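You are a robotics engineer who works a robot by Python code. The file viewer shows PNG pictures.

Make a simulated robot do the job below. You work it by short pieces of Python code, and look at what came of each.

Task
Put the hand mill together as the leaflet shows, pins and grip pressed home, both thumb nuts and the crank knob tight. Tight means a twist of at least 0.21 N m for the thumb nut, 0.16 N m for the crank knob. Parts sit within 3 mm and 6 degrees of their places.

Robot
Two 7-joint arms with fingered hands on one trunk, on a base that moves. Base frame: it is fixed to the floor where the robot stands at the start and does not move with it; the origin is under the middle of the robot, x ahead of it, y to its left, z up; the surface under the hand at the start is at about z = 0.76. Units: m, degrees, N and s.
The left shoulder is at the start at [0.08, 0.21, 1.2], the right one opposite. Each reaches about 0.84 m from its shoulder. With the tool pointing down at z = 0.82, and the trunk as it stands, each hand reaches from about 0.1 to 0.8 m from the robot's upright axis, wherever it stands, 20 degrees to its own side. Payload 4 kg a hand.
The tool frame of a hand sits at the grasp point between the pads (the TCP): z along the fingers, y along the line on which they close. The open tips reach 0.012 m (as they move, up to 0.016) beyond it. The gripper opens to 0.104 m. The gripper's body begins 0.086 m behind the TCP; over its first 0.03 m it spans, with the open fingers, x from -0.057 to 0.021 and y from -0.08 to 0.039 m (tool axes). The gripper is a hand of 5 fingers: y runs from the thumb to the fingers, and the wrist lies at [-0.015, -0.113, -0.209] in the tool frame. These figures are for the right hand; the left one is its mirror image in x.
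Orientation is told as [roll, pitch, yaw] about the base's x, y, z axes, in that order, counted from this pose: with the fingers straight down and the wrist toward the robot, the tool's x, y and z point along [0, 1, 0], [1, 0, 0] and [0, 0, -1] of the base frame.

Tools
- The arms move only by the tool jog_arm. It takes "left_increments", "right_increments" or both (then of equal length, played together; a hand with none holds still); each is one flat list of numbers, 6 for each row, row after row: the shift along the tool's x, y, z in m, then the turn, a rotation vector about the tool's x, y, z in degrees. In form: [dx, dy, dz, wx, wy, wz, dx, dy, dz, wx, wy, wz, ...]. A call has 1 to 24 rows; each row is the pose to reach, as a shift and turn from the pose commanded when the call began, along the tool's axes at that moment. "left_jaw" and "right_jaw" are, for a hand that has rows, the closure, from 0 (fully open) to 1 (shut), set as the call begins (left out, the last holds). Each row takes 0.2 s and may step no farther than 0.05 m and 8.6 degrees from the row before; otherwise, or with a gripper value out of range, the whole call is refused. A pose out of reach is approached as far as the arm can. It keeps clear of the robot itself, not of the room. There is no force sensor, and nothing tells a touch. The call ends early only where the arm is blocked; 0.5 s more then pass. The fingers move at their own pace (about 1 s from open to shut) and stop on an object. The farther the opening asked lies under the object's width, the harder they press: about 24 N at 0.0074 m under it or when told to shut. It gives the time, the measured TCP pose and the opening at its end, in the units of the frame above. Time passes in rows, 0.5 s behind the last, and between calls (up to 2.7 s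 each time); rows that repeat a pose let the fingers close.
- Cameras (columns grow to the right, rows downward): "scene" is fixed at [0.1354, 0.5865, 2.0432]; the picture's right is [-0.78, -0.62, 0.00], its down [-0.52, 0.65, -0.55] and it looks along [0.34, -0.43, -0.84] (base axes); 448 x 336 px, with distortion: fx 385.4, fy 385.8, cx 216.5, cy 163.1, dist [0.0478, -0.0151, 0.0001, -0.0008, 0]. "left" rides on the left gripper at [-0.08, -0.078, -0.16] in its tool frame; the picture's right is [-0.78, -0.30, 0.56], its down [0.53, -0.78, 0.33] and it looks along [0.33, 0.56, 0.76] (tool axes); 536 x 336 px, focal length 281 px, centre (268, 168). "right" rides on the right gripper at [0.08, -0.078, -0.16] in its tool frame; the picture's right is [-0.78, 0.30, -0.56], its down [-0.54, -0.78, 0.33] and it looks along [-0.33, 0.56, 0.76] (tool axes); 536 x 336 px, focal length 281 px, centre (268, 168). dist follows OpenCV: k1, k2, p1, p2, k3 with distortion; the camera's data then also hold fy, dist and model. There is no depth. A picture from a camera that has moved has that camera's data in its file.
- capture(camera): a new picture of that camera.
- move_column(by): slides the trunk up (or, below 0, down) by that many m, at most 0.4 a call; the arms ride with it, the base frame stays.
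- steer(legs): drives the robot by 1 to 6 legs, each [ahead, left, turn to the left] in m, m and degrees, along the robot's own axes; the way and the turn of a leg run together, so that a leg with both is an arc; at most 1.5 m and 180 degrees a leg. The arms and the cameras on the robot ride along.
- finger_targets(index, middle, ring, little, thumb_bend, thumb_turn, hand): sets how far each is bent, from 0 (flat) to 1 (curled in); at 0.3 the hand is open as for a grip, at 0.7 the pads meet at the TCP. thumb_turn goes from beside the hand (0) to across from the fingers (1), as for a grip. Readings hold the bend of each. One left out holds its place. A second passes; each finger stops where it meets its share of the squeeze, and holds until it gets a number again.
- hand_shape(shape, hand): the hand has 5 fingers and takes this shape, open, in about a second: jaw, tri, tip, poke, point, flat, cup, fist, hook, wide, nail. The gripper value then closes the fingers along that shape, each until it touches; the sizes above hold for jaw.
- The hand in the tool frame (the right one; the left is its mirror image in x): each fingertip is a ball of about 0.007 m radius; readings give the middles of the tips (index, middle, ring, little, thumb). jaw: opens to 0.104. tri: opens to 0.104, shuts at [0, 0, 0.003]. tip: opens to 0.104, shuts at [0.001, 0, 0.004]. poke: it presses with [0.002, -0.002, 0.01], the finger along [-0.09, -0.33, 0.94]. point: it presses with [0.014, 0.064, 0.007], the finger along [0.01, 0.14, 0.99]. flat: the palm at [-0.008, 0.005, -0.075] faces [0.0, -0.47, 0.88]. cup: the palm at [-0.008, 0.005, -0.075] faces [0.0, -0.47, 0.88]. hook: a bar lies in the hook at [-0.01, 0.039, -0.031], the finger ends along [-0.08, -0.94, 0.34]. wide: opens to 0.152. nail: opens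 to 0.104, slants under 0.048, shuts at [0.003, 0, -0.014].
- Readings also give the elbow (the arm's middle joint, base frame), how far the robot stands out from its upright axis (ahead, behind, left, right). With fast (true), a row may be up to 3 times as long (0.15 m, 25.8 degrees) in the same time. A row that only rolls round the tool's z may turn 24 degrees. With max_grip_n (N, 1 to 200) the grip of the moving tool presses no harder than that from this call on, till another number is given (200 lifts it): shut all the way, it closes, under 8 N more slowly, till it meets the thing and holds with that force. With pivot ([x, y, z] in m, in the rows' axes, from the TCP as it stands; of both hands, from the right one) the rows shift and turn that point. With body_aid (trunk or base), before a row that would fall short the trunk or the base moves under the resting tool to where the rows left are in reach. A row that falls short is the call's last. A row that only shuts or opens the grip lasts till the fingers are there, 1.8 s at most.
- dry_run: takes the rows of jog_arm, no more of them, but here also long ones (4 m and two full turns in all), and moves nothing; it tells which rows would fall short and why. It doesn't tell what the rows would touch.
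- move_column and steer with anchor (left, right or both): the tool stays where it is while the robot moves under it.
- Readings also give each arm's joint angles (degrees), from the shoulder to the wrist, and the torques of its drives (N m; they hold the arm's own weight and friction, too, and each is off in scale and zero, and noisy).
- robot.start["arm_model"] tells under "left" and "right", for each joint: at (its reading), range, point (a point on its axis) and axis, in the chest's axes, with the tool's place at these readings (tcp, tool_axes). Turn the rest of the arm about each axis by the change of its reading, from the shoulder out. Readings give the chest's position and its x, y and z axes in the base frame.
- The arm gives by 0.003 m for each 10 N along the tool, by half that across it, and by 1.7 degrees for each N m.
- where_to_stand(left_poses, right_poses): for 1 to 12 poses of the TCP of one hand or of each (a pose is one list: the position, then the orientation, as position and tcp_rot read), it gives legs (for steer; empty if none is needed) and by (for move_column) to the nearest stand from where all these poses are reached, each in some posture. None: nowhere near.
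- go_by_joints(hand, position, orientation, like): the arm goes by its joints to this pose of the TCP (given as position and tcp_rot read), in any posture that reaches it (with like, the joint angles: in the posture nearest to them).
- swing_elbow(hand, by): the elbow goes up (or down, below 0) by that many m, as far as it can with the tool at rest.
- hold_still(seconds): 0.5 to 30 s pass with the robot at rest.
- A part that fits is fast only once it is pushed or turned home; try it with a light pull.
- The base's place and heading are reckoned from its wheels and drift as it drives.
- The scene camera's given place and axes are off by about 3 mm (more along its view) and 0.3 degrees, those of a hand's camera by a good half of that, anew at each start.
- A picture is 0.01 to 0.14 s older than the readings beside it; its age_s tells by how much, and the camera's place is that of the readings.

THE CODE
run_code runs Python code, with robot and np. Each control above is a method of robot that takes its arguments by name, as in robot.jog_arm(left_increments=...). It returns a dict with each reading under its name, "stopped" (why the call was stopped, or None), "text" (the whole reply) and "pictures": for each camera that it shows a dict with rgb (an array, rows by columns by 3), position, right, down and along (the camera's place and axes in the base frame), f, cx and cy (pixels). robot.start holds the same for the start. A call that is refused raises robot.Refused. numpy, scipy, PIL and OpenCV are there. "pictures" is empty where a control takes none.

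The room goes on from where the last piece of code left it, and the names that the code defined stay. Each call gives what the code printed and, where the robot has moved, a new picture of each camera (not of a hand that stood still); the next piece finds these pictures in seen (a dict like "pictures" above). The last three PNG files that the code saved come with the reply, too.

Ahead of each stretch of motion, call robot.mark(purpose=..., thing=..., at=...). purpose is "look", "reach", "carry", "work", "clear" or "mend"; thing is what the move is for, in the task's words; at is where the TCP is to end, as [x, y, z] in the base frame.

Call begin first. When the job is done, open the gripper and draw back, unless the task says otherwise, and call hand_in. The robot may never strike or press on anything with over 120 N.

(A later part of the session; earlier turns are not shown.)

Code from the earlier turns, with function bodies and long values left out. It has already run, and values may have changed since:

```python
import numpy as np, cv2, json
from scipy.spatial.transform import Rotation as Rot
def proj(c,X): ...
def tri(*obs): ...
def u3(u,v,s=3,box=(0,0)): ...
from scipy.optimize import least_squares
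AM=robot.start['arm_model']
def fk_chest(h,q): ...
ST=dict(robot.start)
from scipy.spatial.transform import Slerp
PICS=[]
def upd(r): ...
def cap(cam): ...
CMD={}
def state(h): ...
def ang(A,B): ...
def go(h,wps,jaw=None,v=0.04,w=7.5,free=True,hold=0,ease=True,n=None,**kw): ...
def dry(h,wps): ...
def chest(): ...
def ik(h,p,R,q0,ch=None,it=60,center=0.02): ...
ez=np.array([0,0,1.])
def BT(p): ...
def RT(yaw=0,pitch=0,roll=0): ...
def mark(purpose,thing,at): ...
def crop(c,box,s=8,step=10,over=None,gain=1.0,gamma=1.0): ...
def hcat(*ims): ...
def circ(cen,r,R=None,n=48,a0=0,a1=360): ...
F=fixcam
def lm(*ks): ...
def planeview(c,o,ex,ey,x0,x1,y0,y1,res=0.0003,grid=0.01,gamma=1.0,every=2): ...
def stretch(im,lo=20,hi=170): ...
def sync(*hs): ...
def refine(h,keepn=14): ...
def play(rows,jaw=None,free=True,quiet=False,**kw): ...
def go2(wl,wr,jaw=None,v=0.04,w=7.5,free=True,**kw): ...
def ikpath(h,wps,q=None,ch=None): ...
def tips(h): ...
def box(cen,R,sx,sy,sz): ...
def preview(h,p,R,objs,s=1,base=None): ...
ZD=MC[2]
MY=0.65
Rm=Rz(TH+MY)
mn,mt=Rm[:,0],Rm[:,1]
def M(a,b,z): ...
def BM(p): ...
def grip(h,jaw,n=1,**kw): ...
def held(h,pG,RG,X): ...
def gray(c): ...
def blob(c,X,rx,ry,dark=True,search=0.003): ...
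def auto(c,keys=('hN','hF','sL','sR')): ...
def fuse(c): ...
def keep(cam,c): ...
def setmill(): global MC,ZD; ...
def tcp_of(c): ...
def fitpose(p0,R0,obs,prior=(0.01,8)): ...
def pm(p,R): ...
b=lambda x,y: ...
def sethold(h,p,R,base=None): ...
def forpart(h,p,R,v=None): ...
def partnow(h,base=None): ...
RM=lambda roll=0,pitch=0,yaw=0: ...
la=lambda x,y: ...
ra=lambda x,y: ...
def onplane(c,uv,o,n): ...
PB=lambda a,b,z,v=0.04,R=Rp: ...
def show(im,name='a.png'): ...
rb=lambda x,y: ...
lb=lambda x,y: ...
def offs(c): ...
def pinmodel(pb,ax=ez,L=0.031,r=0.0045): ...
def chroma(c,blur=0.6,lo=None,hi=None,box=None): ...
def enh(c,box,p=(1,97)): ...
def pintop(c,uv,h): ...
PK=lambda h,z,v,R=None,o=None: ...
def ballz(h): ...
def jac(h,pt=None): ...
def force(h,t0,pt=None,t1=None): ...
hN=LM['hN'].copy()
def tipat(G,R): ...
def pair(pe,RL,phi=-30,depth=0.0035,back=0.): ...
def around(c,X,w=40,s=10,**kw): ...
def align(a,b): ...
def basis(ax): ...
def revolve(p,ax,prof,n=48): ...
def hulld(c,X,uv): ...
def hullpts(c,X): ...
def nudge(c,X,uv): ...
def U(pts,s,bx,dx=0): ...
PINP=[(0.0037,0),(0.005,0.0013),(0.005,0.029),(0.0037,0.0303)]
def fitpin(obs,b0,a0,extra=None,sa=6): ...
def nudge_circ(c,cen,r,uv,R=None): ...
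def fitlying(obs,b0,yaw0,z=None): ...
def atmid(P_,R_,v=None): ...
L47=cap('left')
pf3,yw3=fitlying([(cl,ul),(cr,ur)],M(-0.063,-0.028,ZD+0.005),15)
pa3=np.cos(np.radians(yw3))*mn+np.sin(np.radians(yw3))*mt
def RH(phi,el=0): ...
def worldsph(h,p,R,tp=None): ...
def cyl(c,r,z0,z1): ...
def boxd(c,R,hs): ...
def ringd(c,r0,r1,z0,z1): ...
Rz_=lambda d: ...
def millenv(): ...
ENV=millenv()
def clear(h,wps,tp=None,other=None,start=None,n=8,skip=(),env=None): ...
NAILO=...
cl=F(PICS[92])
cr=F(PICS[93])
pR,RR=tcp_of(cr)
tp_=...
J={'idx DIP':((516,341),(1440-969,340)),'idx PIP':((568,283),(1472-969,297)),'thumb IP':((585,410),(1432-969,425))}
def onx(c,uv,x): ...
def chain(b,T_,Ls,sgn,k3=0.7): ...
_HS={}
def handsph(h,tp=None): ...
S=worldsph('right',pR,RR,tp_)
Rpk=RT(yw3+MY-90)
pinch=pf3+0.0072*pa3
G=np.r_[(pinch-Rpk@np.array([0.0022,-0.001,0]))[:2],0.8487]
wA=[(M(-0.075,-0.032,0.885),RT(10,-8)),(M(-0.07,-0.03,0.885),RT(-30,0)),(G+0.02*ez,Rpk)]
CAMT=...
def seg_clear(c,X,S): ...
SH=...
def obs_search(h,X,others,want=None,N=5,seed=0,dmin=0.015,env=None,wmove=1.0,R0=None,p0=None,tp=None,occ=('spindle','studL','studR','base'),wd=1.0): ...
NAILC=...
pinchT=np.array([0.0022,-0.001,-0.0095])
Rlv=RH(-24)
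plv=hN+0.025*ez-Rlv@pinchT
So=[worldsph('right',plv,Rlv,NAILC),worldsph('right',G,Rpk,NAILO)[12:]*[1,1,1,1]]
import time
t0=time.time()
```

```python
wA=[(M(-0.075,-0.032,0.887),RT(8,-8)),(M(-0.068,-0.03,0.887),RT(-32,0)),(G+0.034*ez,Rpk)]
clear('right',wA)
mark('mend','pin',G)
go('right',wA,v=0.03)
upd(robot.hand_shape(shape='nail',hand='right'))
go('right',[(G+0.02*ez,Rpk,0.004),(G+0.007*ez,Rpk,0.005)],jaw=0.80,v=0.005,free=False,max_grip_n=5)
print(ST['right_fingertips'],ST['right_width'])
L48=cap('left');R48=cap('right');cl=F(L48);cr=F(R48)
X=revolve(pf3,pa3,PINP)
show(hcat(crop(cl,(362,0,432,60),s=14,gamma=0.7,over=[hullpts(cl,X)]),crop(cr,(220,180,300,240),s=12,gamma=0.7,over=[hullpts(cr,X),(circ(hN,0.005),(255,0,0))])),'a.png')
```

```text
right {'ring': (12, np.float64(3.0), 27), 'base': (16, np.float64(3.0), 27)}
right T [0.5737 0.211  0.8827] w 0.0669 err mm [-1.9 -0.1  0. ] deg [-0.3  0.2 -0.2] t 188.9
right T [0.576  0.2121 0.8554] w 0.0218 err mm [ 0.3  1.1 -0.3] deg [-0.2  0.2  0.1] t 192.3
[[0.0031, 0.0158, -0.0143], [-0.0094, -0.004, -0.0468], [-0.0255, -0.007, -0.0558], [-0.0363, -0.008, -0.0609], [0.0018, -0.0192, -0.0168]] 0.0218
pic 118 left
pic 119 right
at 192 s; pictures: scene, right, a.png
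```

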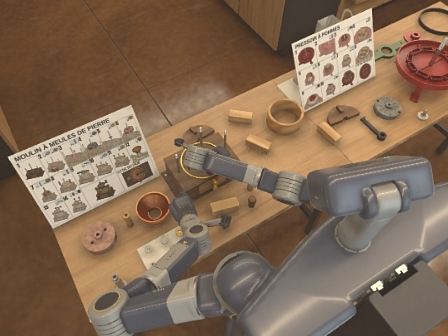

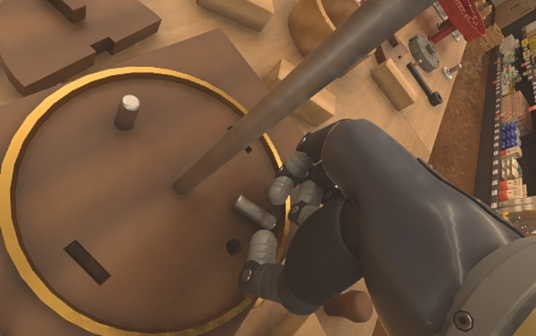

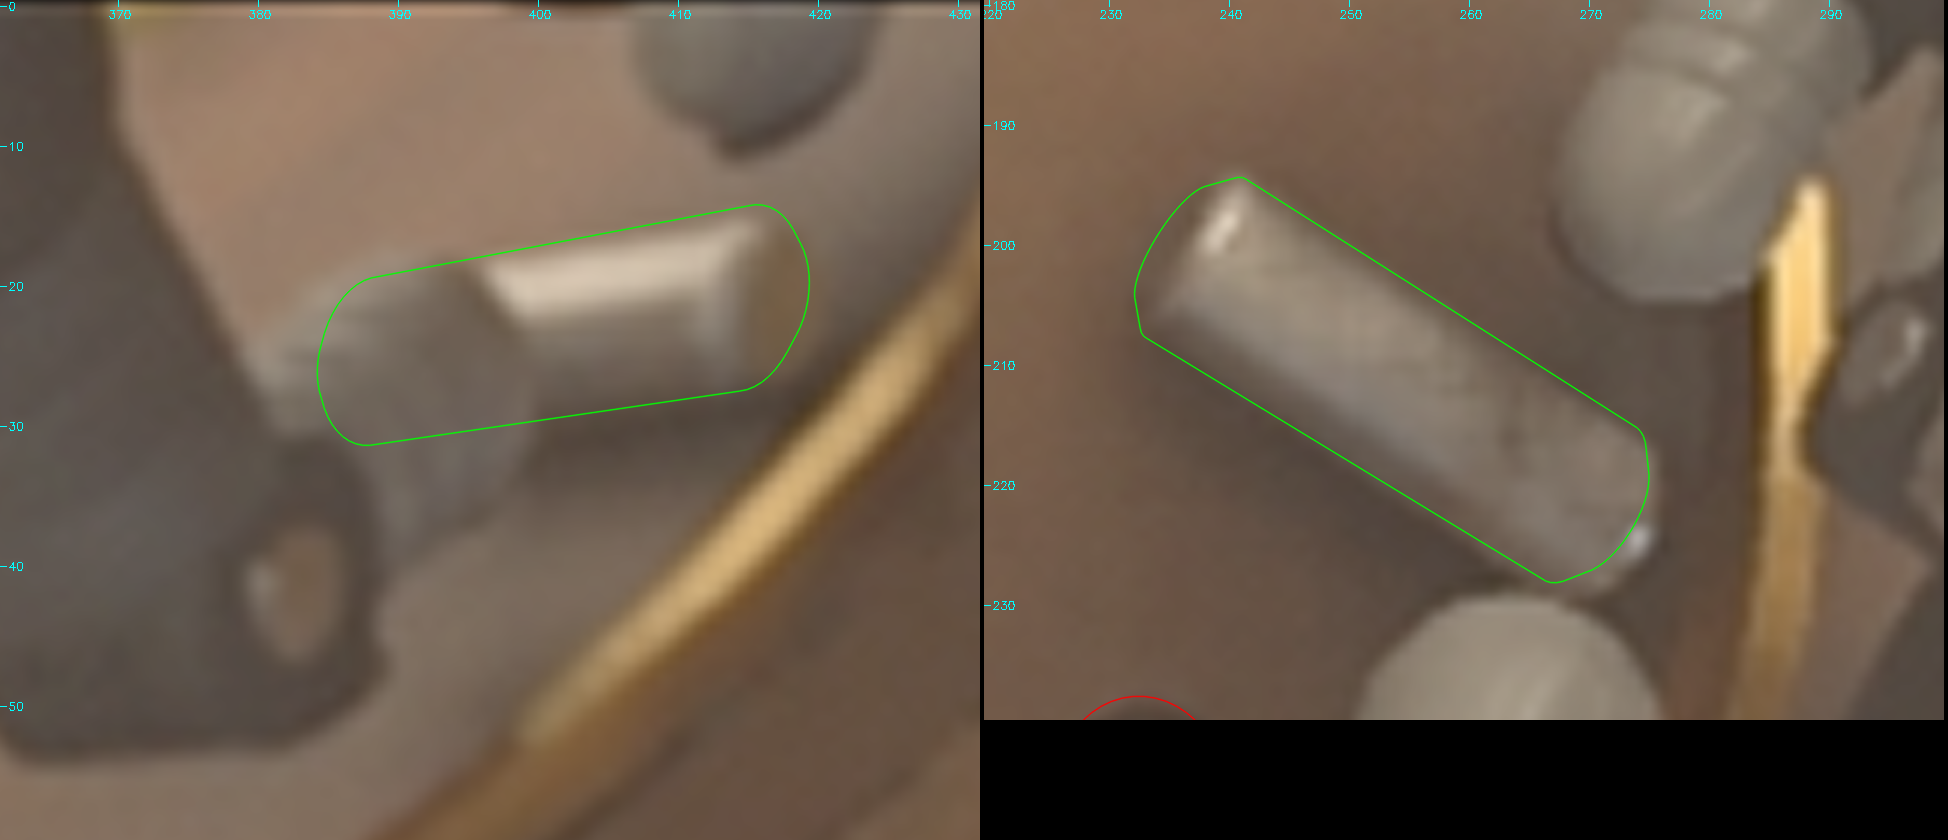

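```python
pR,RR=tcp_of(cr);print('pinch point in tool',(RR.T@(pinch-pR)*1000).round(1))
G1=G+Rpk@np.array([-0.0005,0.0003,0])
go('right',[(G1,Rpk,0.003)],v=0.003,free=False)
grip('right',1.0,n=4,max_grip_n=5)
go('right',[(G1+0.016*ez,Rpk,0.006)],v=0.006,free=False)
print(ST['right_fingertips'],ST['right_width'])
L49=cap('left');R49=cap('right');cl=F(L49);cr=F(R49)
show(hcat(crop(cl,(362,-10,432,50),s=14,gamma=0.7),crop(cr,(220,180,300,240),s=12,gamma=0.7)),'a.png')
```

```text
pinch point in tool [ 2.5 -0.1 -3.4]
right T [0.5756 0.2101 0.849 ] w 0.0207 err mm [ 0.3 -0.5  0.3] deg [-0.2  0.2  0.2] t 193.6
right grip w 0.0052 bend [0.75, 1.0, 1.0, 1.0, 0.5, 1.0] err [ 0.4  0.4 -0.1] t 196.2
[[ 0.0045  0.0081 -0.014 ]
 [-0.009  -0.0028 -0.0576]
 [-0.0249 -0.0054 -0.0631]
 [-0.0369 -0.0061 -0.0691]
 [ 0.0025 -0.0116 -0.0157]]
right T [0.5748 0.2114 0.8638] w 0.0046 err mm [-0.5  0.8 -0.9] deg [-0.2  0.2  0.2] t 197.4
[[0.0045, 0.0081, -0.014], [-0.009, -0.0028, -0.0576], [-0.0249, -0.0054, -0.0631], [-0.0369, -0.0061, -0.0691], [0.0025, -0.0116, -0.0157]] 0.0046
pic 120 left
pic 121 right
at 197 s; pictures: scene, right, a.png
```

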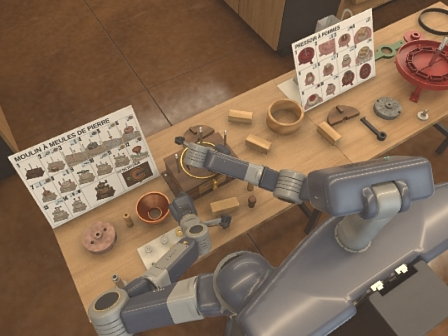

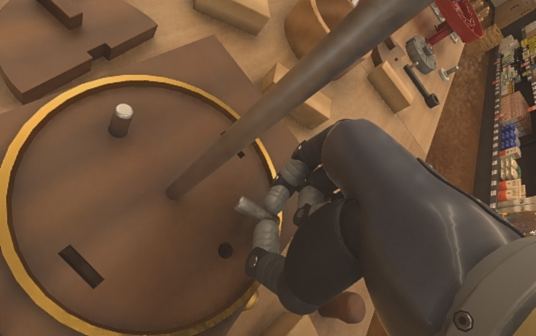

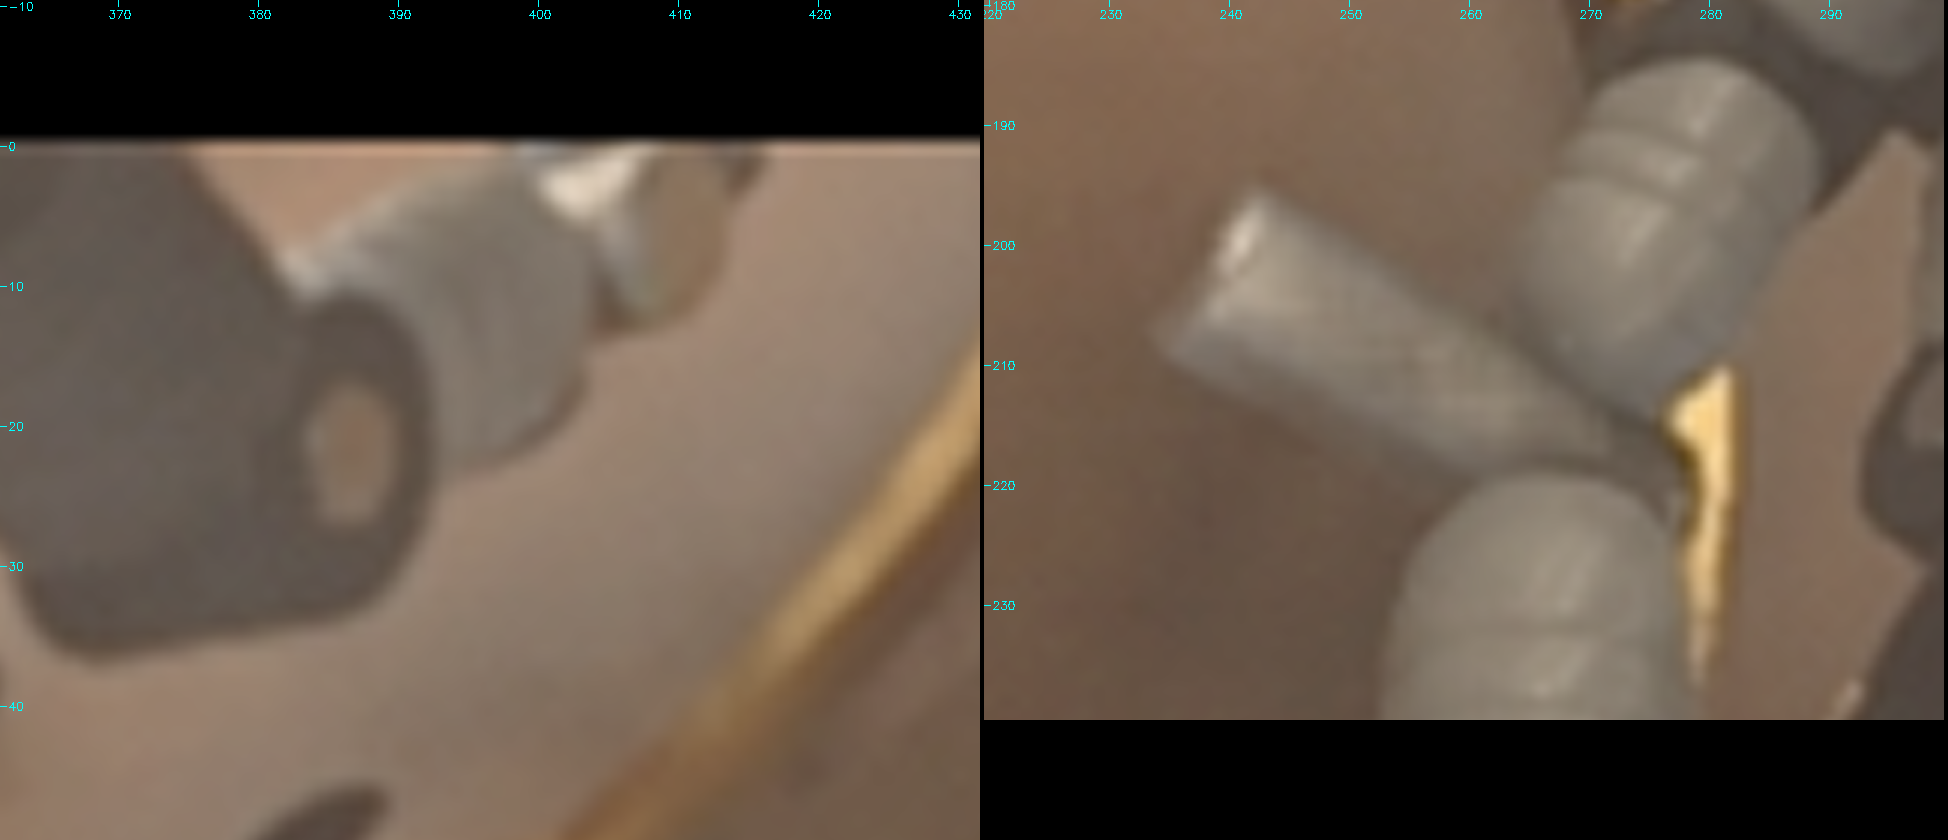

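```python
bl=(362,-10);br=(220,180)
cl=nudge(F(L49),hN,proj(nudge(F(L47),hN,u3(185,795,16,(372,0))),hN).ravel());cr=F(R49)
print('hole in right',proj(cr,hN));show(crop(cr,(210,235,240,265),s=16,over=[circ(hN,0.005)]),'b.png')
ur=U([(1260,185),(1400,280),(1510,345),(1210,215),(1150,325),(1175,355),(1300,410),(1450,470)],12,br,984)
ul=U([(735,215),(700,305),(640,330)],14,bl)
pR,RR=tcp_of(cr)
def fitrev(obs,b0,a0,prof,extra=None,sp=3,sa=6,dr=True):
    B_=basis(a0)
    def mk(x): return b0+x[:3]*1e-3,Rot.from_rotvec(np.radians(B_[:,:2]@x[3:5])).as_matrix()@a0
    def f(x):
        b,a=mk(x);X=revolve(b,a,[(r+x[5]*1e-3,z) for r,z in prof])
        return np.concatenate([hulld(c,X,u)/0.4 for c,u in obs]+[x[:3]/sp,x[3:5]/sa,[x[5]/(0.3 if dr is True else dr)]]+([np.ravel(extra(b,a))] if extra else []))
    s=least_squares(f,np.zeros(6),method='lm');x=s.x
    print('res',s.fun.round(1),'sd',np.sqrt(np.diag(np.linalg.inv(s.jac.T@s.jac))).round(2),'dr',x[5].round(2));return mk(x)
fe0=pR+RR@np.array([0.0255,-0.001,-0.0095])
fe_,up_=fitrev([(cl,ul),(cr,ur)],fe0,-RR[:,0],PINP,extra=lambda b,a:np.r_[(proj(cl,b+0.0303*a).ravel()-u3(685,235,14,bl))/0.7,((RR.T@(b+0.022*a-pR))[1]+0.0017)/0.0006])
feT=RR.T@(fe_-pR);upT=RR.T@up_;print(feT,upT)
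X=revolve(fe_,up_,PINP)
show(hcat(crop(cl,(362,-10,432,50),s=14,gamma=0.7,over=[hullpts(cl,X)]),crop(cr,(220,180,300,240),s=12,gamma=0.7,over=[hullpts(cr,X)])),'a.png')
Rlv=RH(-24);Rlv=align(Rlv@upT,ez)@Rlv;plv=hN+0.012*ez-Rlv@feT
qa=np.array(ST['right_joint angles']);qb=ik('right',plv,Rlv,np.array([19,25,-80,75,-78,-38,16.]))[0];print(qa,qb.round())
ch_=chest();print(ch_)
print(fk_chest('right',qa))
```

```text
hole in right [225.257  247.5461]
res [ 1.2 -0.3 -0.5  3.2 -1.  -2.5 -1.5  2.2  1.  -0.3 -3.   0.2  0.5 -0.6
  0.5  0.6 -2.   0.7 -0.4  0.6] sd [0.37 0.66 1.26 1.86 3.08 0.09] dr -0.59
[ 0.0261 -0.0026 -0.0078] [-0.9965  0.0559 -0.0614]
[ -24.8   56.   -25.6   44.7  -14.9 -109.6  104. ] [ 15.  22. -73.  78. -73. -42.  11.]
(array([0.0868, 0.2032, 1.2007]), array([[ 0.9393,  0.3432,  0.0029],
       [-0.3432,  0.9393,  0.0001],
       [-0.0027, -0.0011,  1.    ]]))
(array([ 0.5622, -0.0148, -0.3332]), array([[ 0.9404,  0.3399,  0.0011],
       [ 0.34  , -0.9405, -0.0008],
       [ 0.0007,  0.0011, -1.    ]]), array([[ 0.0763, -0.2107,  0.0702],
       [ 0.0765, -0.2106,  0.0002],
       [ 0.1444, -0.1793, -0.0499],
       [ 0.2973, -0.1183, -0.1818],
       [ 0.3605, -0.0502, -0.1508],
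       [ 0.5093,  0.0869, -0.1241],
       [ 0.5237,  0.0472, -0.1799]]), array([[ 0.0029,  0.0005, -1.    ],
       [ 0.4196, -0.9077,  0.0008],
       [ 0.7542,  0.348 , -0.5568],
       [ 0.5966, -0.7175,  0.3596],
       [ 0.729 ,  0.6718,  0.131 ],
       [ 0.4903, -0.6461,  0.585 ],
       [ 0.2055, -0.5666, -0.798 ]]))
at 197 s; pictures: b.png, a.png
```

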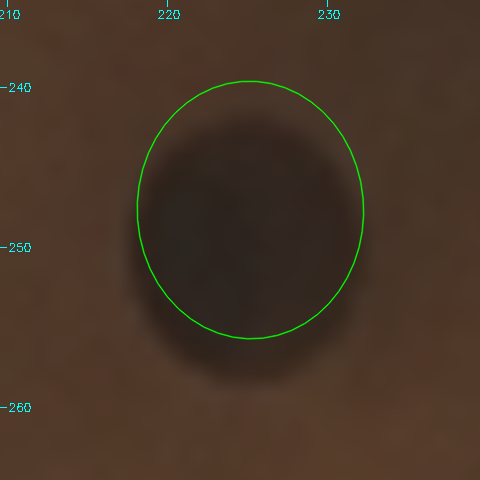

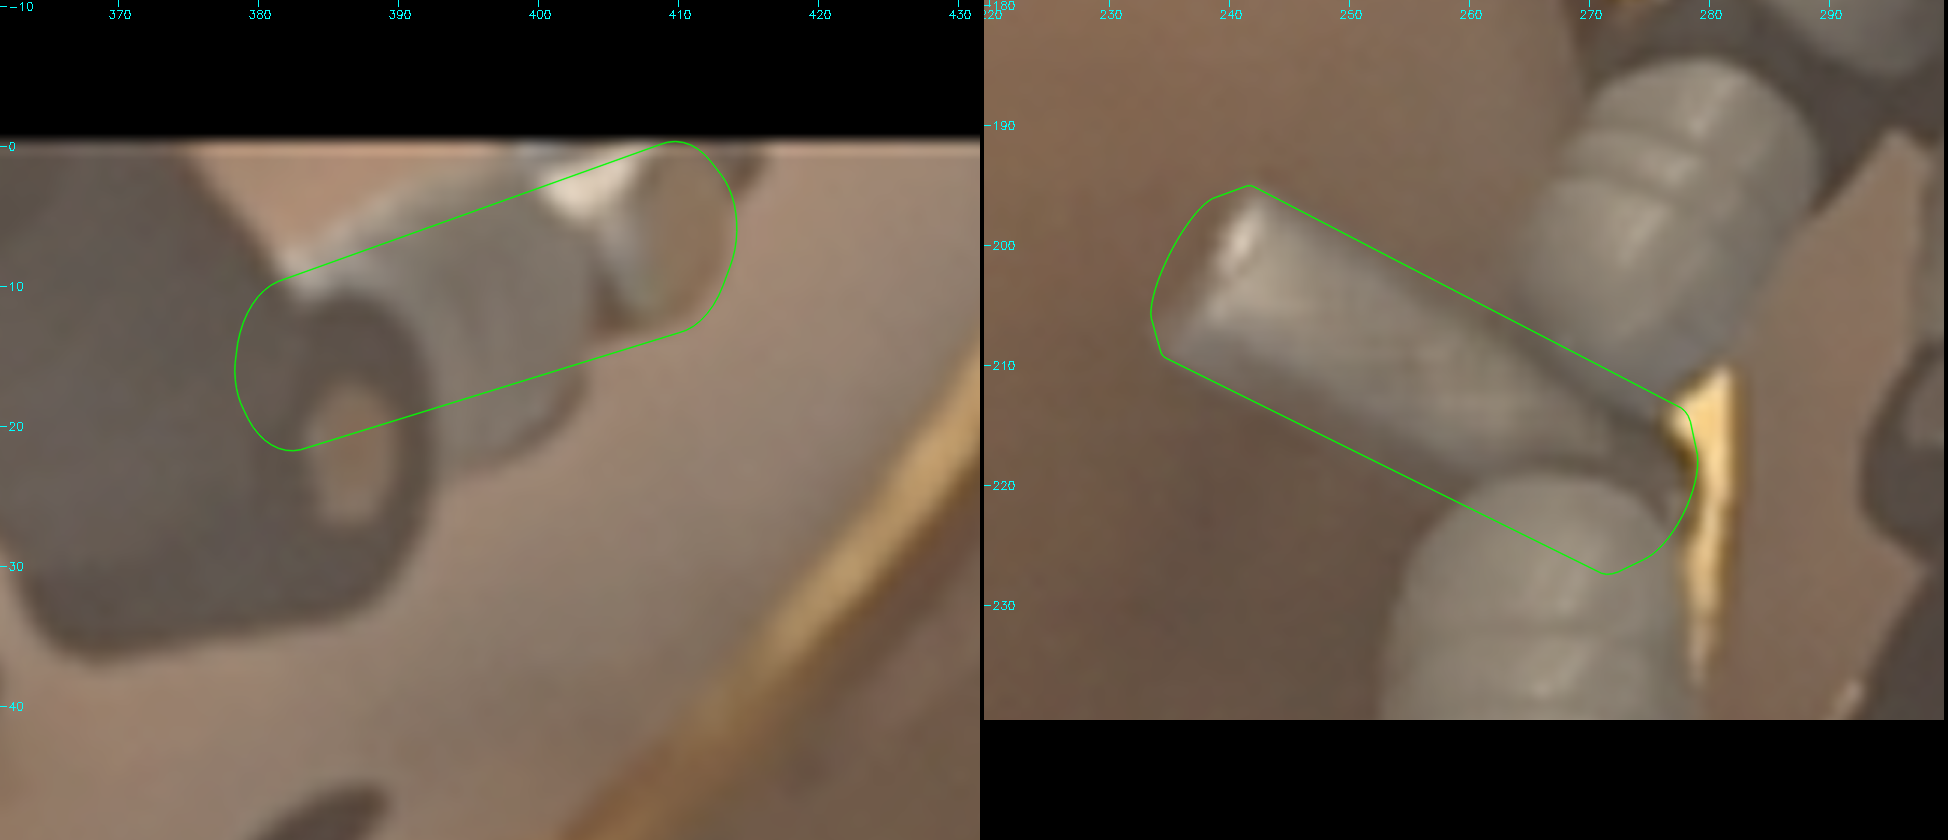

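```python
def fkw(h,q):
    o=fk_chest(h,np.asarray(q,float));c_,A_=chest();return c_+A_@o[0],A_@o[1]
print(fkw('right',qa)[0]-CMD['right'][0])
upT0=np.array([-1,0.03,-0.02]);upT0/=np.linalg.norm(upT0);feT=np.array([0.026,-0.0025,-0.009])
Rlv=RH(-24);Rlv=align(Rlv@upT0,ez)@Rlv;plv=hN+0.014*ez-Rlv@feT
qb=ik('right',plv,Rlv,np.array([19,25,-80,75,-78,-38,16.]))[0]
pinchT=np.array([0.003,-0.0017,-0.0095])
PP=[M(-0.060,-0.022,0.888),M(-0.066,-0.015,0.895),M(-0.066,-0.008,0.899),M(-0.062,-0.004,0.899),M(-0.056,0,0.897)]
wB=[]
for u,P_ in zip((0.17,0.34,0.5,0.67,0.84),PP):
    R_=fkw('right',qa*(1-u)+qb*u)[1];wB.append((P_-R_@pinchT,R_));print(u,np.array([[R_[:,k]@mn,R_[:,k]@mt,R_[2,k]] for k in range(3)]).round(2).tolist())
wB.append((plv,Rlv))
clear('right',wB);ikpath('right',wB);print(dry('right',wB)['text'][:100])
So=[worldsph('right',plv-0.012*ez,Rlv)]
C=obs_search('left',[hN+0.003*ez+0.0045*mn,hN+0.003*ez+0.012*mn,hN+0.033*ez],So,want=lambda d:1.5*abs(d[2])+1.0*abs(d@mn),N=8,wmove=0.5)
```

```text
[-0.0038  0.0005  0.0013]
0.17 [[0.79, 0.62, -0.03], [0.61, -0.76, 0.23], [0.12, -0.2, -0.97]]
0.34 [[0.55, 0.8, -0.22], [0.8, -0.43, 0.42], [0.25, -0.41, -0.88]]
0.5 [[0.3, 0.83, -0.48], [0.87, -0.03, 0.5], [0.4, -0.56, -0.72]]
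0.67 [[0.08, 0.66, -0.75], [0.81, 0.4, 0.44], [0.59, -0.64, -0.5]]
0.84 [[-0.04, 0.36, -0.93], [0.63, 0.73, 0.26], [0.78, -0.58, -0.25]]
right {'other': (-30, np.float64(2.62), 56), 'knob': (10, np.float64(5.62), 56), 'ring': (20, np.float64(0.12), 17), 'base': (20, np.float64(0.12), 19), 'block': (21, np.float64(6.0), 56), 'spindle': (21, np.float64(2.62), 15)}
right [0.5688 0.2129 0.8793] [ -38.   46.   -4.   55.  -49. -101.   82.] err 0.0 0.0 elbow [0.25 0.14 0.98]
right [0.565  0.2179 0.888 ] [-51.  39.  12.  62. -70. -87.  63.] err 0.0 0.0 elbow [0.19 0.15 0.95]
right [0.5672 0.2241 0.8944] [-57.  32.  15.  67. -79. -74.  47.] err 0.0 0.0 elbow [0.16 0.13 0.94]
right [0.5735 0.2287 0.8972] [-52.  24.   8.  71. -81. -62.  31.] err 0.0 0.0 elbow [0.15 0.09 0.92]
right [0.5813 0.2348 0.8978] [-44.  16.  -0.  76. -84. -45.  16.] err 0.0 0.0 elbow [0.13 0.06 0.91]
right [0.5884 0.2381 0.894 ] [-33.  10.  -5.  77. -94. -25.   8.] err 0.0 0.0 elbow [0.12 0.03 0.9 ]
every row is in reach
right fingertips at the last pose, as now bent (base frame): [[0.63, 0.032, 0.89], [0.591, 0.054, 0.903], [0.584, 0.056, 0.92], [0.58, 0.059, 0.932], [0.615, 0.019, 0.891]]
every row is in reach
right fingertips at the last pose, as now bent (base frame): [[0.63, 0.032, 0.
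p [-0.007 -0.028  0.93 ] cam [-0.1   -0.197  0.96 ] uv [354. 313.] clear 15 vis 4.8 reach 0.535 bend 75 dist 0.229 dir [ 0.24  0.86 -0.45] rot 46 cost 2.46
p [-0.08   0.143  0.851] cam [-0.072  0.006  0.99 ] uv [508.  41.] clear 15 vis 3.0 reach 0.473 bend 75 dist 0.136 dir [ 0.2  -0.04 -0.98] rot 51 cost 2.6
p [0.037 0.075 0.943] cam [-0.045 -0.048  1.071] uv [511. 216.] clear 15 vis 5.9 reach 0.521 bend 69 dist 0.219 dir [-0.    0.22 -0.98] rot 37 cost 2.91
p [-0.011  0.118  0.908] cam [-0.046  0.033  1.081] uv [480. 302.] clear 21 vis 2.0 reach 0.435 bend 52 dist 0.226 dir [ 0.   -0.15 -0.99] rot 43 cost 2.92
p [-0.13   0.111  0.86 ] cam [-0.116  0.018  1.03 ] uv [501. 112.] clear 15 vis 2.0 reach 0.382 bend 60 dist 0.188 dir [ 0.38 -0.09 -0.92] rot 58 cost 2.94
p [-0.034  0.114  0.936] cam [-0.07  -0.023  1.07 ] uv [509. 313.] clear 15 vis 4.1 reach 0.425 bend 62 dist 0.216 dir [ 0.12  0.11 -0.99] rot 47 cost 2.98
p [-0.053  0.134  0.856] cam [-0.16   0.216  0.997] uv [344. 113.] clear 15 vis 0.3 reach 0.491 bend 74 dist 0.282 dir [ 0.41 -0.77 -0.5 ] rot 46 cost 3.81
p [-0.166  0.14   0.963] cam [-0.284 -0.003  1.024] uv [489.  44.] clear 56 vis 0.7 reach 0.26 bend 52 dist 0.291 dir [ 0.82  0.01 -0.57] rot 32 cost 4.12
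at 197 s; pictures: scene
```

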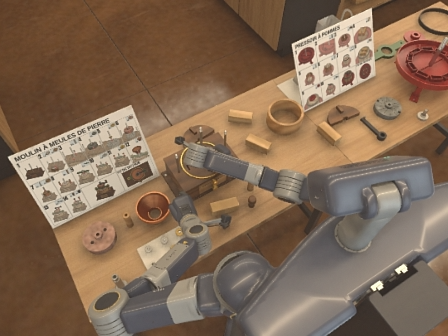

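```python
qm=np.array([0,35,-42,88,-8,-76,38.])
QS=[qa*0.5+qm*0.5,qm]+[qm*(1-u)+qb*u for u in (0.3,0.55,0.8)]
PP=[M(-0.062,-0.024,0.885),M(-0.068,-0.018,0.89),M(-0.068,-0.012,0.895),M(-0.064,-0.008,0.898),M(-0.056,-0.003,0.897)]
wB=[]
for q_,P_ in zip(QS,PP):
    R_=fkw('right',q_)[1];wB.append((P_-R_@pinchT,R_));print(np.array([[R_[:,k]@mn,R_[:,k]@mt,R_[2,k]] for k in range(3)]).round(2).tolist(),BM(wB[-1][0]+R_@CAMT['right'][0]).round(3))
wB.append((plv,Rlv))
clear('right',wB);ikpath('right',wB,q=qa)
So=[worldsph('right',plv-0.012*ez,Rlv),worldsph('right',plv,Rlv)]
C=obs_search('left',[hN+0.003*ez-0.0045*mn,hN-0.006*mn,hN+0.033*ez,hN+0.014*ez-0.0045*mn],So,want=lambda d:3*abs(d@mn-0.5),N=8,wmove=0.6)
```

```text
[[0.53, 0.85, 0.03], [0.85, -0.53, 0.01], [0.02, 0.02, -1.0]] [-0.088  0.079  1.037]
[[-0.08, 1.0, -0.04], [0.97, 0.09, 0.21], [0.21, -0.02, -0.98]] [-0.181  0.055  1.018]
[[-0.13, 0.89, -0.44], [0.88, 0.31, 0.36], [0.46, -0.34, -0.82]] [-0.215  0.083  0.957]
[[-0.14, 0.66, -0.74], [0.74, 0.57, 0.36], [0.65, -0.5, -0.57]] [-0.23   0.075  0.899]
[[-0.1, 0.33, -0.94], [0.57, 0.79, 0.22], [0.82, -0.51, -0.26]] [-0.23   0.039  0.847]
right {'other': (14, np.float64(4.0), 55), 'knob': (15, np.float64(5.75), 56), 'spindle': (18, np.float64(1.88), 15), 'ring': (19, np.float64(0.12), 17), 'base': (19, np.float64(0.12), 19), 'block': (21, np.float64(6.0), 56)}
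right [0.567  0.2127 0.8754] [-29.  39.  -6.  73. -29. -93.  61.] err 0.0 0.0 elbow [0.24 0.09 0.95]
right [0.5649 0.2189 0.8812] [-33.  25.   4.  90. -22. -69.  22.] err 0.0 0.0 elbow [0.18 0.07 0.92]
right [0.5672 0.2226 0.8892] [-38.  21.  -0.  87. -45. -61.  19.] err 0.0 0.0 elbow [0.16 0.07 0.91]
right [0.5728 0.2263 0.8954] [-38.  17.  -5.  84. -61. -52.  14.] err 0.0 0.0 elbow [0.14 0.05 0.91]
right [0.5818 0.2326 0.8977] [-34.  13.  -9.  80. -77. -40.   9.] err 0.0 0.0 elbow [0.13 0.04 0.9 ]
right [0.5884 0.2381 0.894 ] [-27.  10. -13.  77. -93. -26.   8.] err 0.0 0.0 elbow [0.12 0.02 0.9 ]
p [-0.085  0.13   0.877] cam [-0.072  0.036  1.048] uv [500. 148.] clear 18 vis 1.5 reach 0.431 bend 69 dist 0.195 dir [ 0.09 -0.18 -0.98] rot 51 cost 2.8
p [-0.036  0.146  0.913] cam [-0.075  0.044  1.074] uv [510. 116.] clear 15 vis 1.6 reach 0.457 bend 70 dist 0.223 dir [ 0.09 -0.2  -0.98] rot 36 cost 2.88
p [-0.125  0.128  0.856] cam [-0.11   0.02   1.017] uv [504.  65.] clear 17 vis -0.1 reach 0.403 bend 66 dist 0.171 dir [ 0.33 -0.11 -0.94] rot 52 cost 2.88
p [-0.082  0.142  0.881] cam [-0.16   0.003  0.994] uv [509.  73.] clear 15 vis -0.6 reach 0.37 bend 46 dist 0.173 dir [ 0.61 -0.02 -0.79] rot 30 cost 2.96
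p [-0.119  0.119  0.858] cam [-0.149  0.004  1.013] uv [483. 101.] clear 15 vis -1.1 reach 0.366 bend 50 dist 0.182 dir [ 0.52 -0.02 -0.85] rot 43 cost 3.04
p [-0.077  0.127  0.896] cam [-0.177  0.003  1.009] uv [510. 174.] clear 15 vis -0.5 reach 0.347 bend 35 dist 0.196 dir [ 0.63 -0.01 -0.78] rot 29 cost 3.09
p [-0.054  0.1    0.921] cam [-0.165  0.005  1.05 ] uv [406. 113.] clear 15 vis -1.2 reach 0.391 bend 51 dist 0.222 dir [ 0.5  -0.02 -0.87] rot 28 cost 3.27
p [-0.028  0.085  0.948] cam [-0.168  0.005  1.06 ] uv [460. 196.] clear 15 vis -1.2 reach 0.369 bend 34 dist 0.232 dir [ 0.49 -0.02 -0.87] rot 14 cost 3.35
at 197 s; pictures: none, as the robot has not moved
```

```python
pO,RO=C[4]
pl1=M(-0.14,0.19,0.875);Rl1=Slerp([0,1],Rot.from_matrix([CMD['left'][1],RO]))(0.15).as_matrix()
clear('left',[(pl1,Rl1)]);clear('right',wB,other=((pl1+CMD['left'][0])/2,Rl1));clear('left',[(pO,RO)],start=(pl1,Rl1),other=(plv,Rlv))
ikpath('left',[(pl1,Rl1),(pO,RO)],q=np.array(ST['left_joint angles']))
mark('carry','pin',plv)
go2([(pl1,Rl1)],wB,v=0.025,w=7)
mark('look','pin',pO)
go('left',[(pO,RO)],v=0.03)
state('right');print(ST['right_fingertips'])
L50=cap('left');R50=cap('right');cl=F(L50);cr=F(R50)
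pR,RR=tcp_of(cr);X=revolve(pR+RR@feT,RR@upT0,PINP)
show(hcat(*[around(c,hN+0.02*ez,w=42,s=11,gamma=0.7,over=[hullpts(c,X),(circ(hN,0.005),(255,0,0))]) for c in (cl,cr)]),'a.png')
show(hcat(*[around(c,hN+0.02*ez,w=42,s=11,gamma=0.7) for c in (cl,cr)]),'b.png')
```

```text
left {}
right {'knob': (15, np.float64(5.75), 56), 'spindle': (18, np.float64(1.88), 15), 'other': (19, np.float64(3.88), 55), 'ring': (19, np.float64(0.12), 17), 'base': (19, np.float64(0.12), 19), 'block': (21, np.float64(6.0), 56)}
left {'base': (18, np.float64(1.0), 18), 'other': (27, np.float64(1.0), 44)}
left [0.4866 0.4291 0.875 ] [  70.   69. -118.  116.    2.  -52.   79.] err 0.0 0.0 elbow [0.16 0.7  1.1 ]
left [0.5082 0.3578 0.8576] [ 31.  45. -80.  98.   5. -99.  80.] err 0.0 0.0 elbow [0.25 0.56 0.99]
left T [0.4871 0.4288 0.874 ] w 0.0289 err mm [ 0.5 -0.2 -1. ] deg [ 0.  -0.1 -0.2] t 203.5
right T [0.5886 0.2382 0.8938] w 0.0046 err mm [ 0.2  0.1 -0.2] deg [0.1 0.2 0.2] t 203.5
left T [0.5071 0.3578 0.8561] w 0.0289 err mm [-1.1 -0.1 -1.5] deg [-0.2 -0.3  0.4] t 205.2
right t 205.2 pos [0.6344 0.0169 0.8938] rpy [-88.6, -1.7, 46.1] w 0.0046 q [19.6, 30.7, -88.9, 78.7, -66.4, -51.0, 14.0] bend [0.75, 1.0, 1.0, 1.0, 0.5, 1.0]
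[[0.0045, 0.0081, -0.014], [-0.009, -0.0028, -0.0576], [-0.0249, -0.0054, -0.0631], [-0.0369, -0.0061, -0.0691], [0.0025, -0.0116, -0.0157]]
pic 122 left
pic 123 right
box (432, 29, 516, 113) s 11
box (203, 161, 287, 245) s 11
box (432, 29, 516, 113) s 11
box (203, 161, 287, 245) s 11
at 205 s; pictures: scene, right, left, a.png, b.png
```

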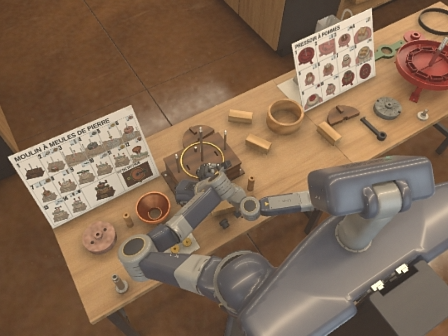

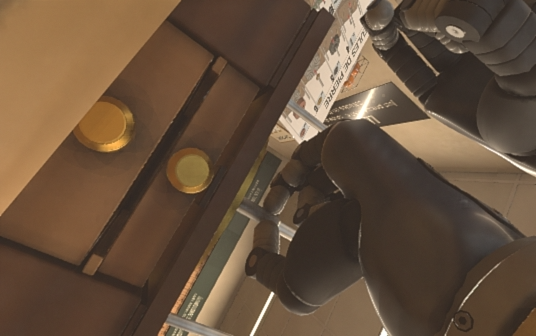

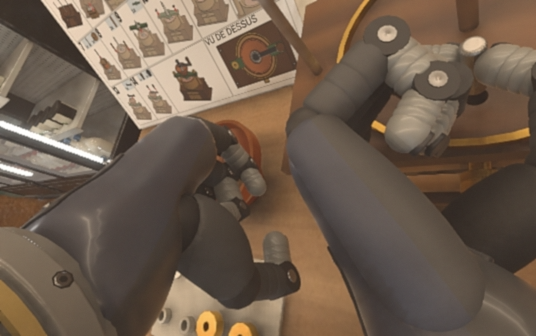

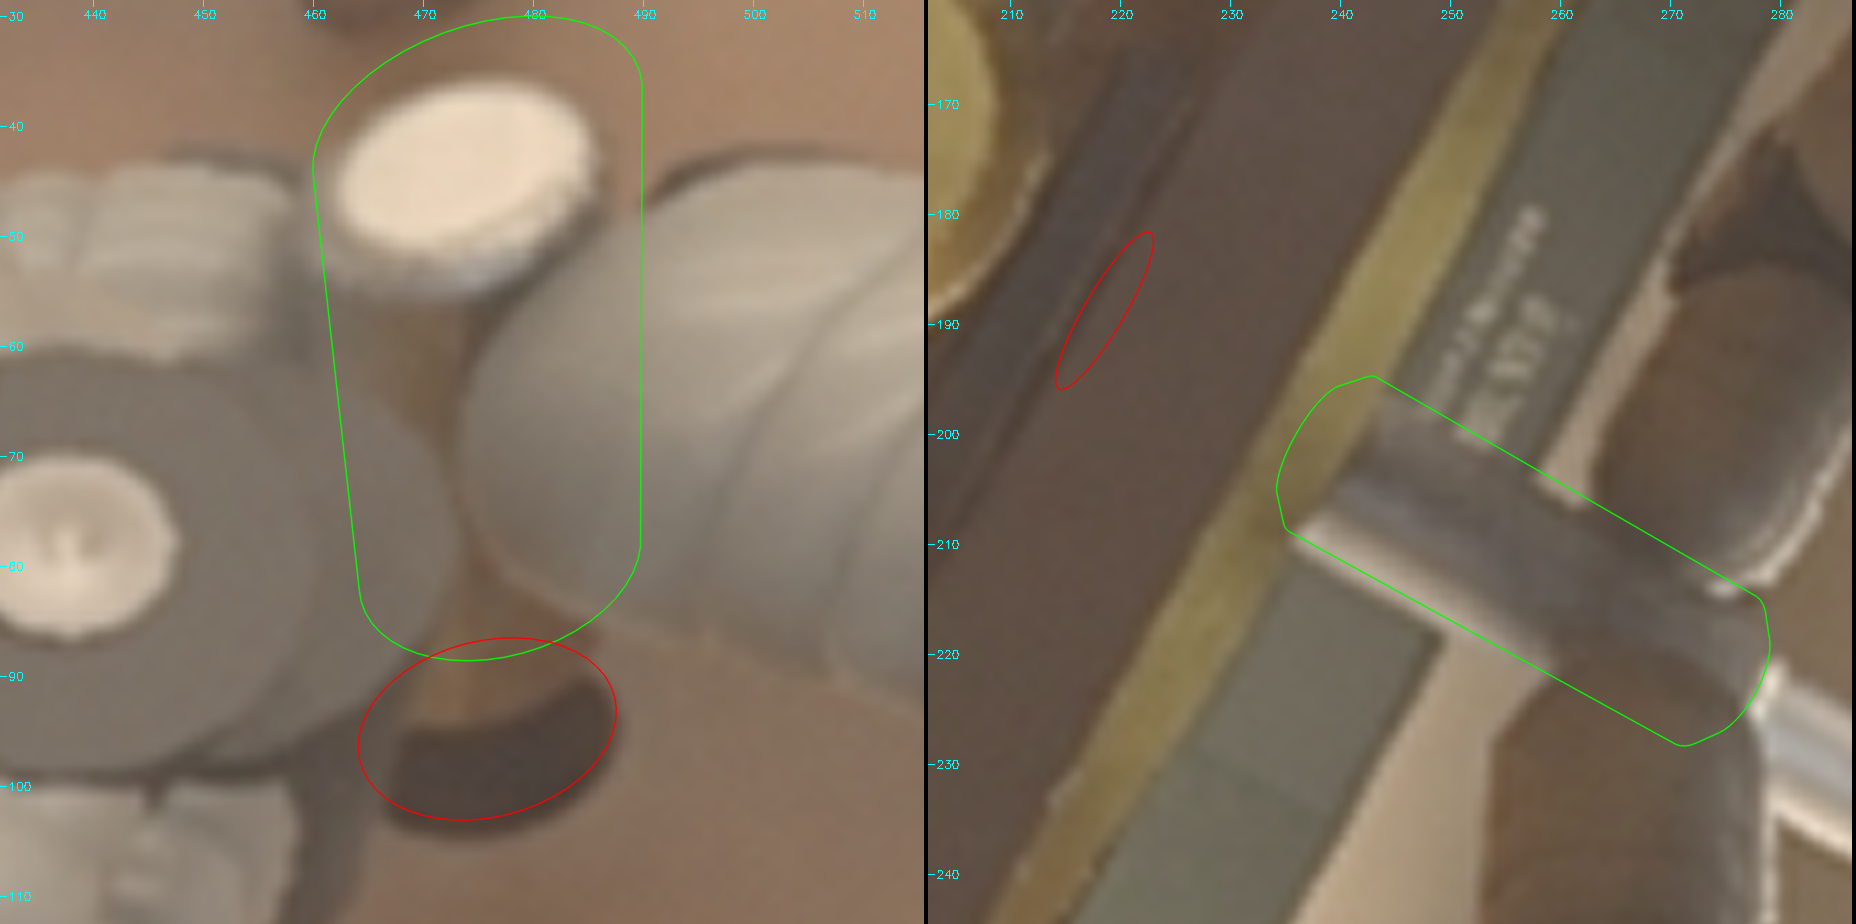

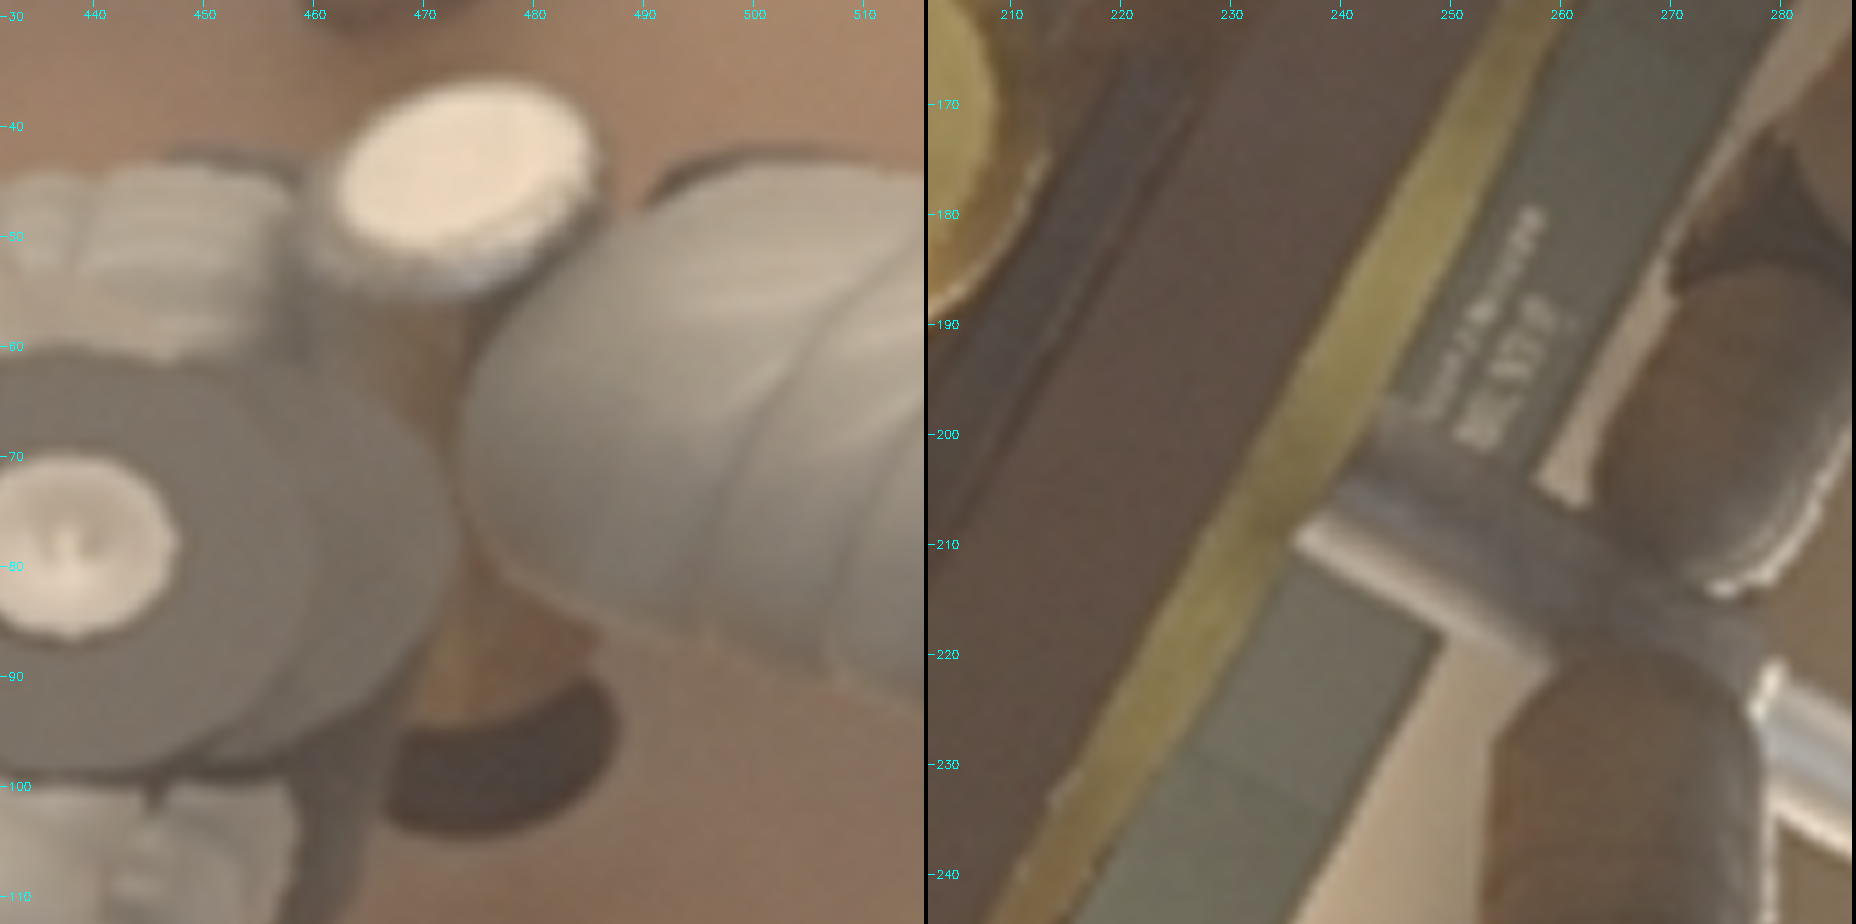

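```python
bl=(432,29);br=(203,161)
cl=nudge_circ(F(L50),hN,0.0051,U([(385,815),(430,836),(490,838),(560,810),(605,765),(618,720),(600,682)],11,bl))
def rotcam(c,w):
    A_=Rot.from_rotvec(np.radians(w)).as_matrix();c=dict(c)
    for k in ('right','down','along'): c[k]=A_@np.asarray(c[k])
    return c
def nudge_hulls(c,items,s0=0.5):
    B_=np.c_[c['right'],c['down']]
    s=least_squares(lambda w:np.concatenate([hulld(rotcam(c,B_@w),X,u)/0.4 for X,u in items]+[w/s0]),np.zeros(2));print('nudge',s.x.round(2),s.fun.round(1));return rotcam(c,B_@s.x)
RINGX=revolve(M(0,0,ZD),ez,[(0.08,0),(0.08,0.004)],n=120);SPX=revolve(M(0,0,ZD),ez,[(0.0055,0),(0.0055,0.19)])
cr=nudge_hulls(F(R50),[(RINGX,U([(1560,20),(1470,215),(1385,400),(1290,570),(1180,745),(1075,915)],11,br,928)),(SPX,U([(1800,680),(1850,705),(1775,800),(1850,845)],11,br,928))])
ur=U([(1300,555),(1440,625),(1545,678),(1535,478),(1580,505),(1765,650)],11,br,928)
ul=U([(410,730),(460,728),(520,710),(570,682),(598,640)],11,bl)
utop=U([(338,195),(365,130),(430,90),(500,78),(565,100),(592,150),(550,205),(480,240),(400,250),(355,232)],11,bl)
def topres(b,a,c,u):
    d=hulld(c,circ(b+0.0303*a,0.0039,basis(a))[:-1],u);return np.r_[(d-d.mean())/0.4,d.mean()/1.5]
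pb_,pa_=fitrev([(cl,ul),(cr,ur)],hN+0.013*ez,ez,PINP,extra=lambda b,a:topres(b,a,cl,utop))
print('bottom-hole',(BT(pb_-hN)*1000).round(1),'axis',np.degrees(BT(pa_))[:2].round(1))
X=revolve(pb_,pa_,PINP)
show(hcat(*[crop(c,b_+(b_[0]+84,b_[1]+84),s=11,gamma=0.7,over=[hullpts(c,X),circ(pb_+0.0303*pa_,0.0039,basis(pa_)),(circ(hN,0.0051),(255,0,0)),(hullpts(c,SPX),(0,255,255)),(hullpts(c,RINGX),(0,255,255))]) for c,b_ in ((cl,bl),(cr,br))]),'a.png')
```

```text
circ res [-0.13  0.09  0.2  -0.05 -0.17  0.02  0.07] shift [-0.01  1.5 ]
nudge [ 0.82 -1.05] [-2.1 -1.6  0.8  1.   0.5  2.  -2.9 -2.2 -3.  -2.3  1.6 -2.1]
res [ 2.5  1.1 -0.4 -0.9 -2.9  3.5  1.3 -0.2 -1.8 -1.7  0.4 -0.3  0.1 -1.1
  0.1  0.5  0.3 -0.6  0.7  0.9  0.2 -1.5  0.3 -0.1 -0.3  0.3  0.1  0.2] sd [0.27 0.14 0.25 0.31 0.43 0.11] dr 0.08
bottom-hole [-1.  -0.1  9.8] axis [ 3.1 -0.9]
at 205 s; pictures: a.png
```

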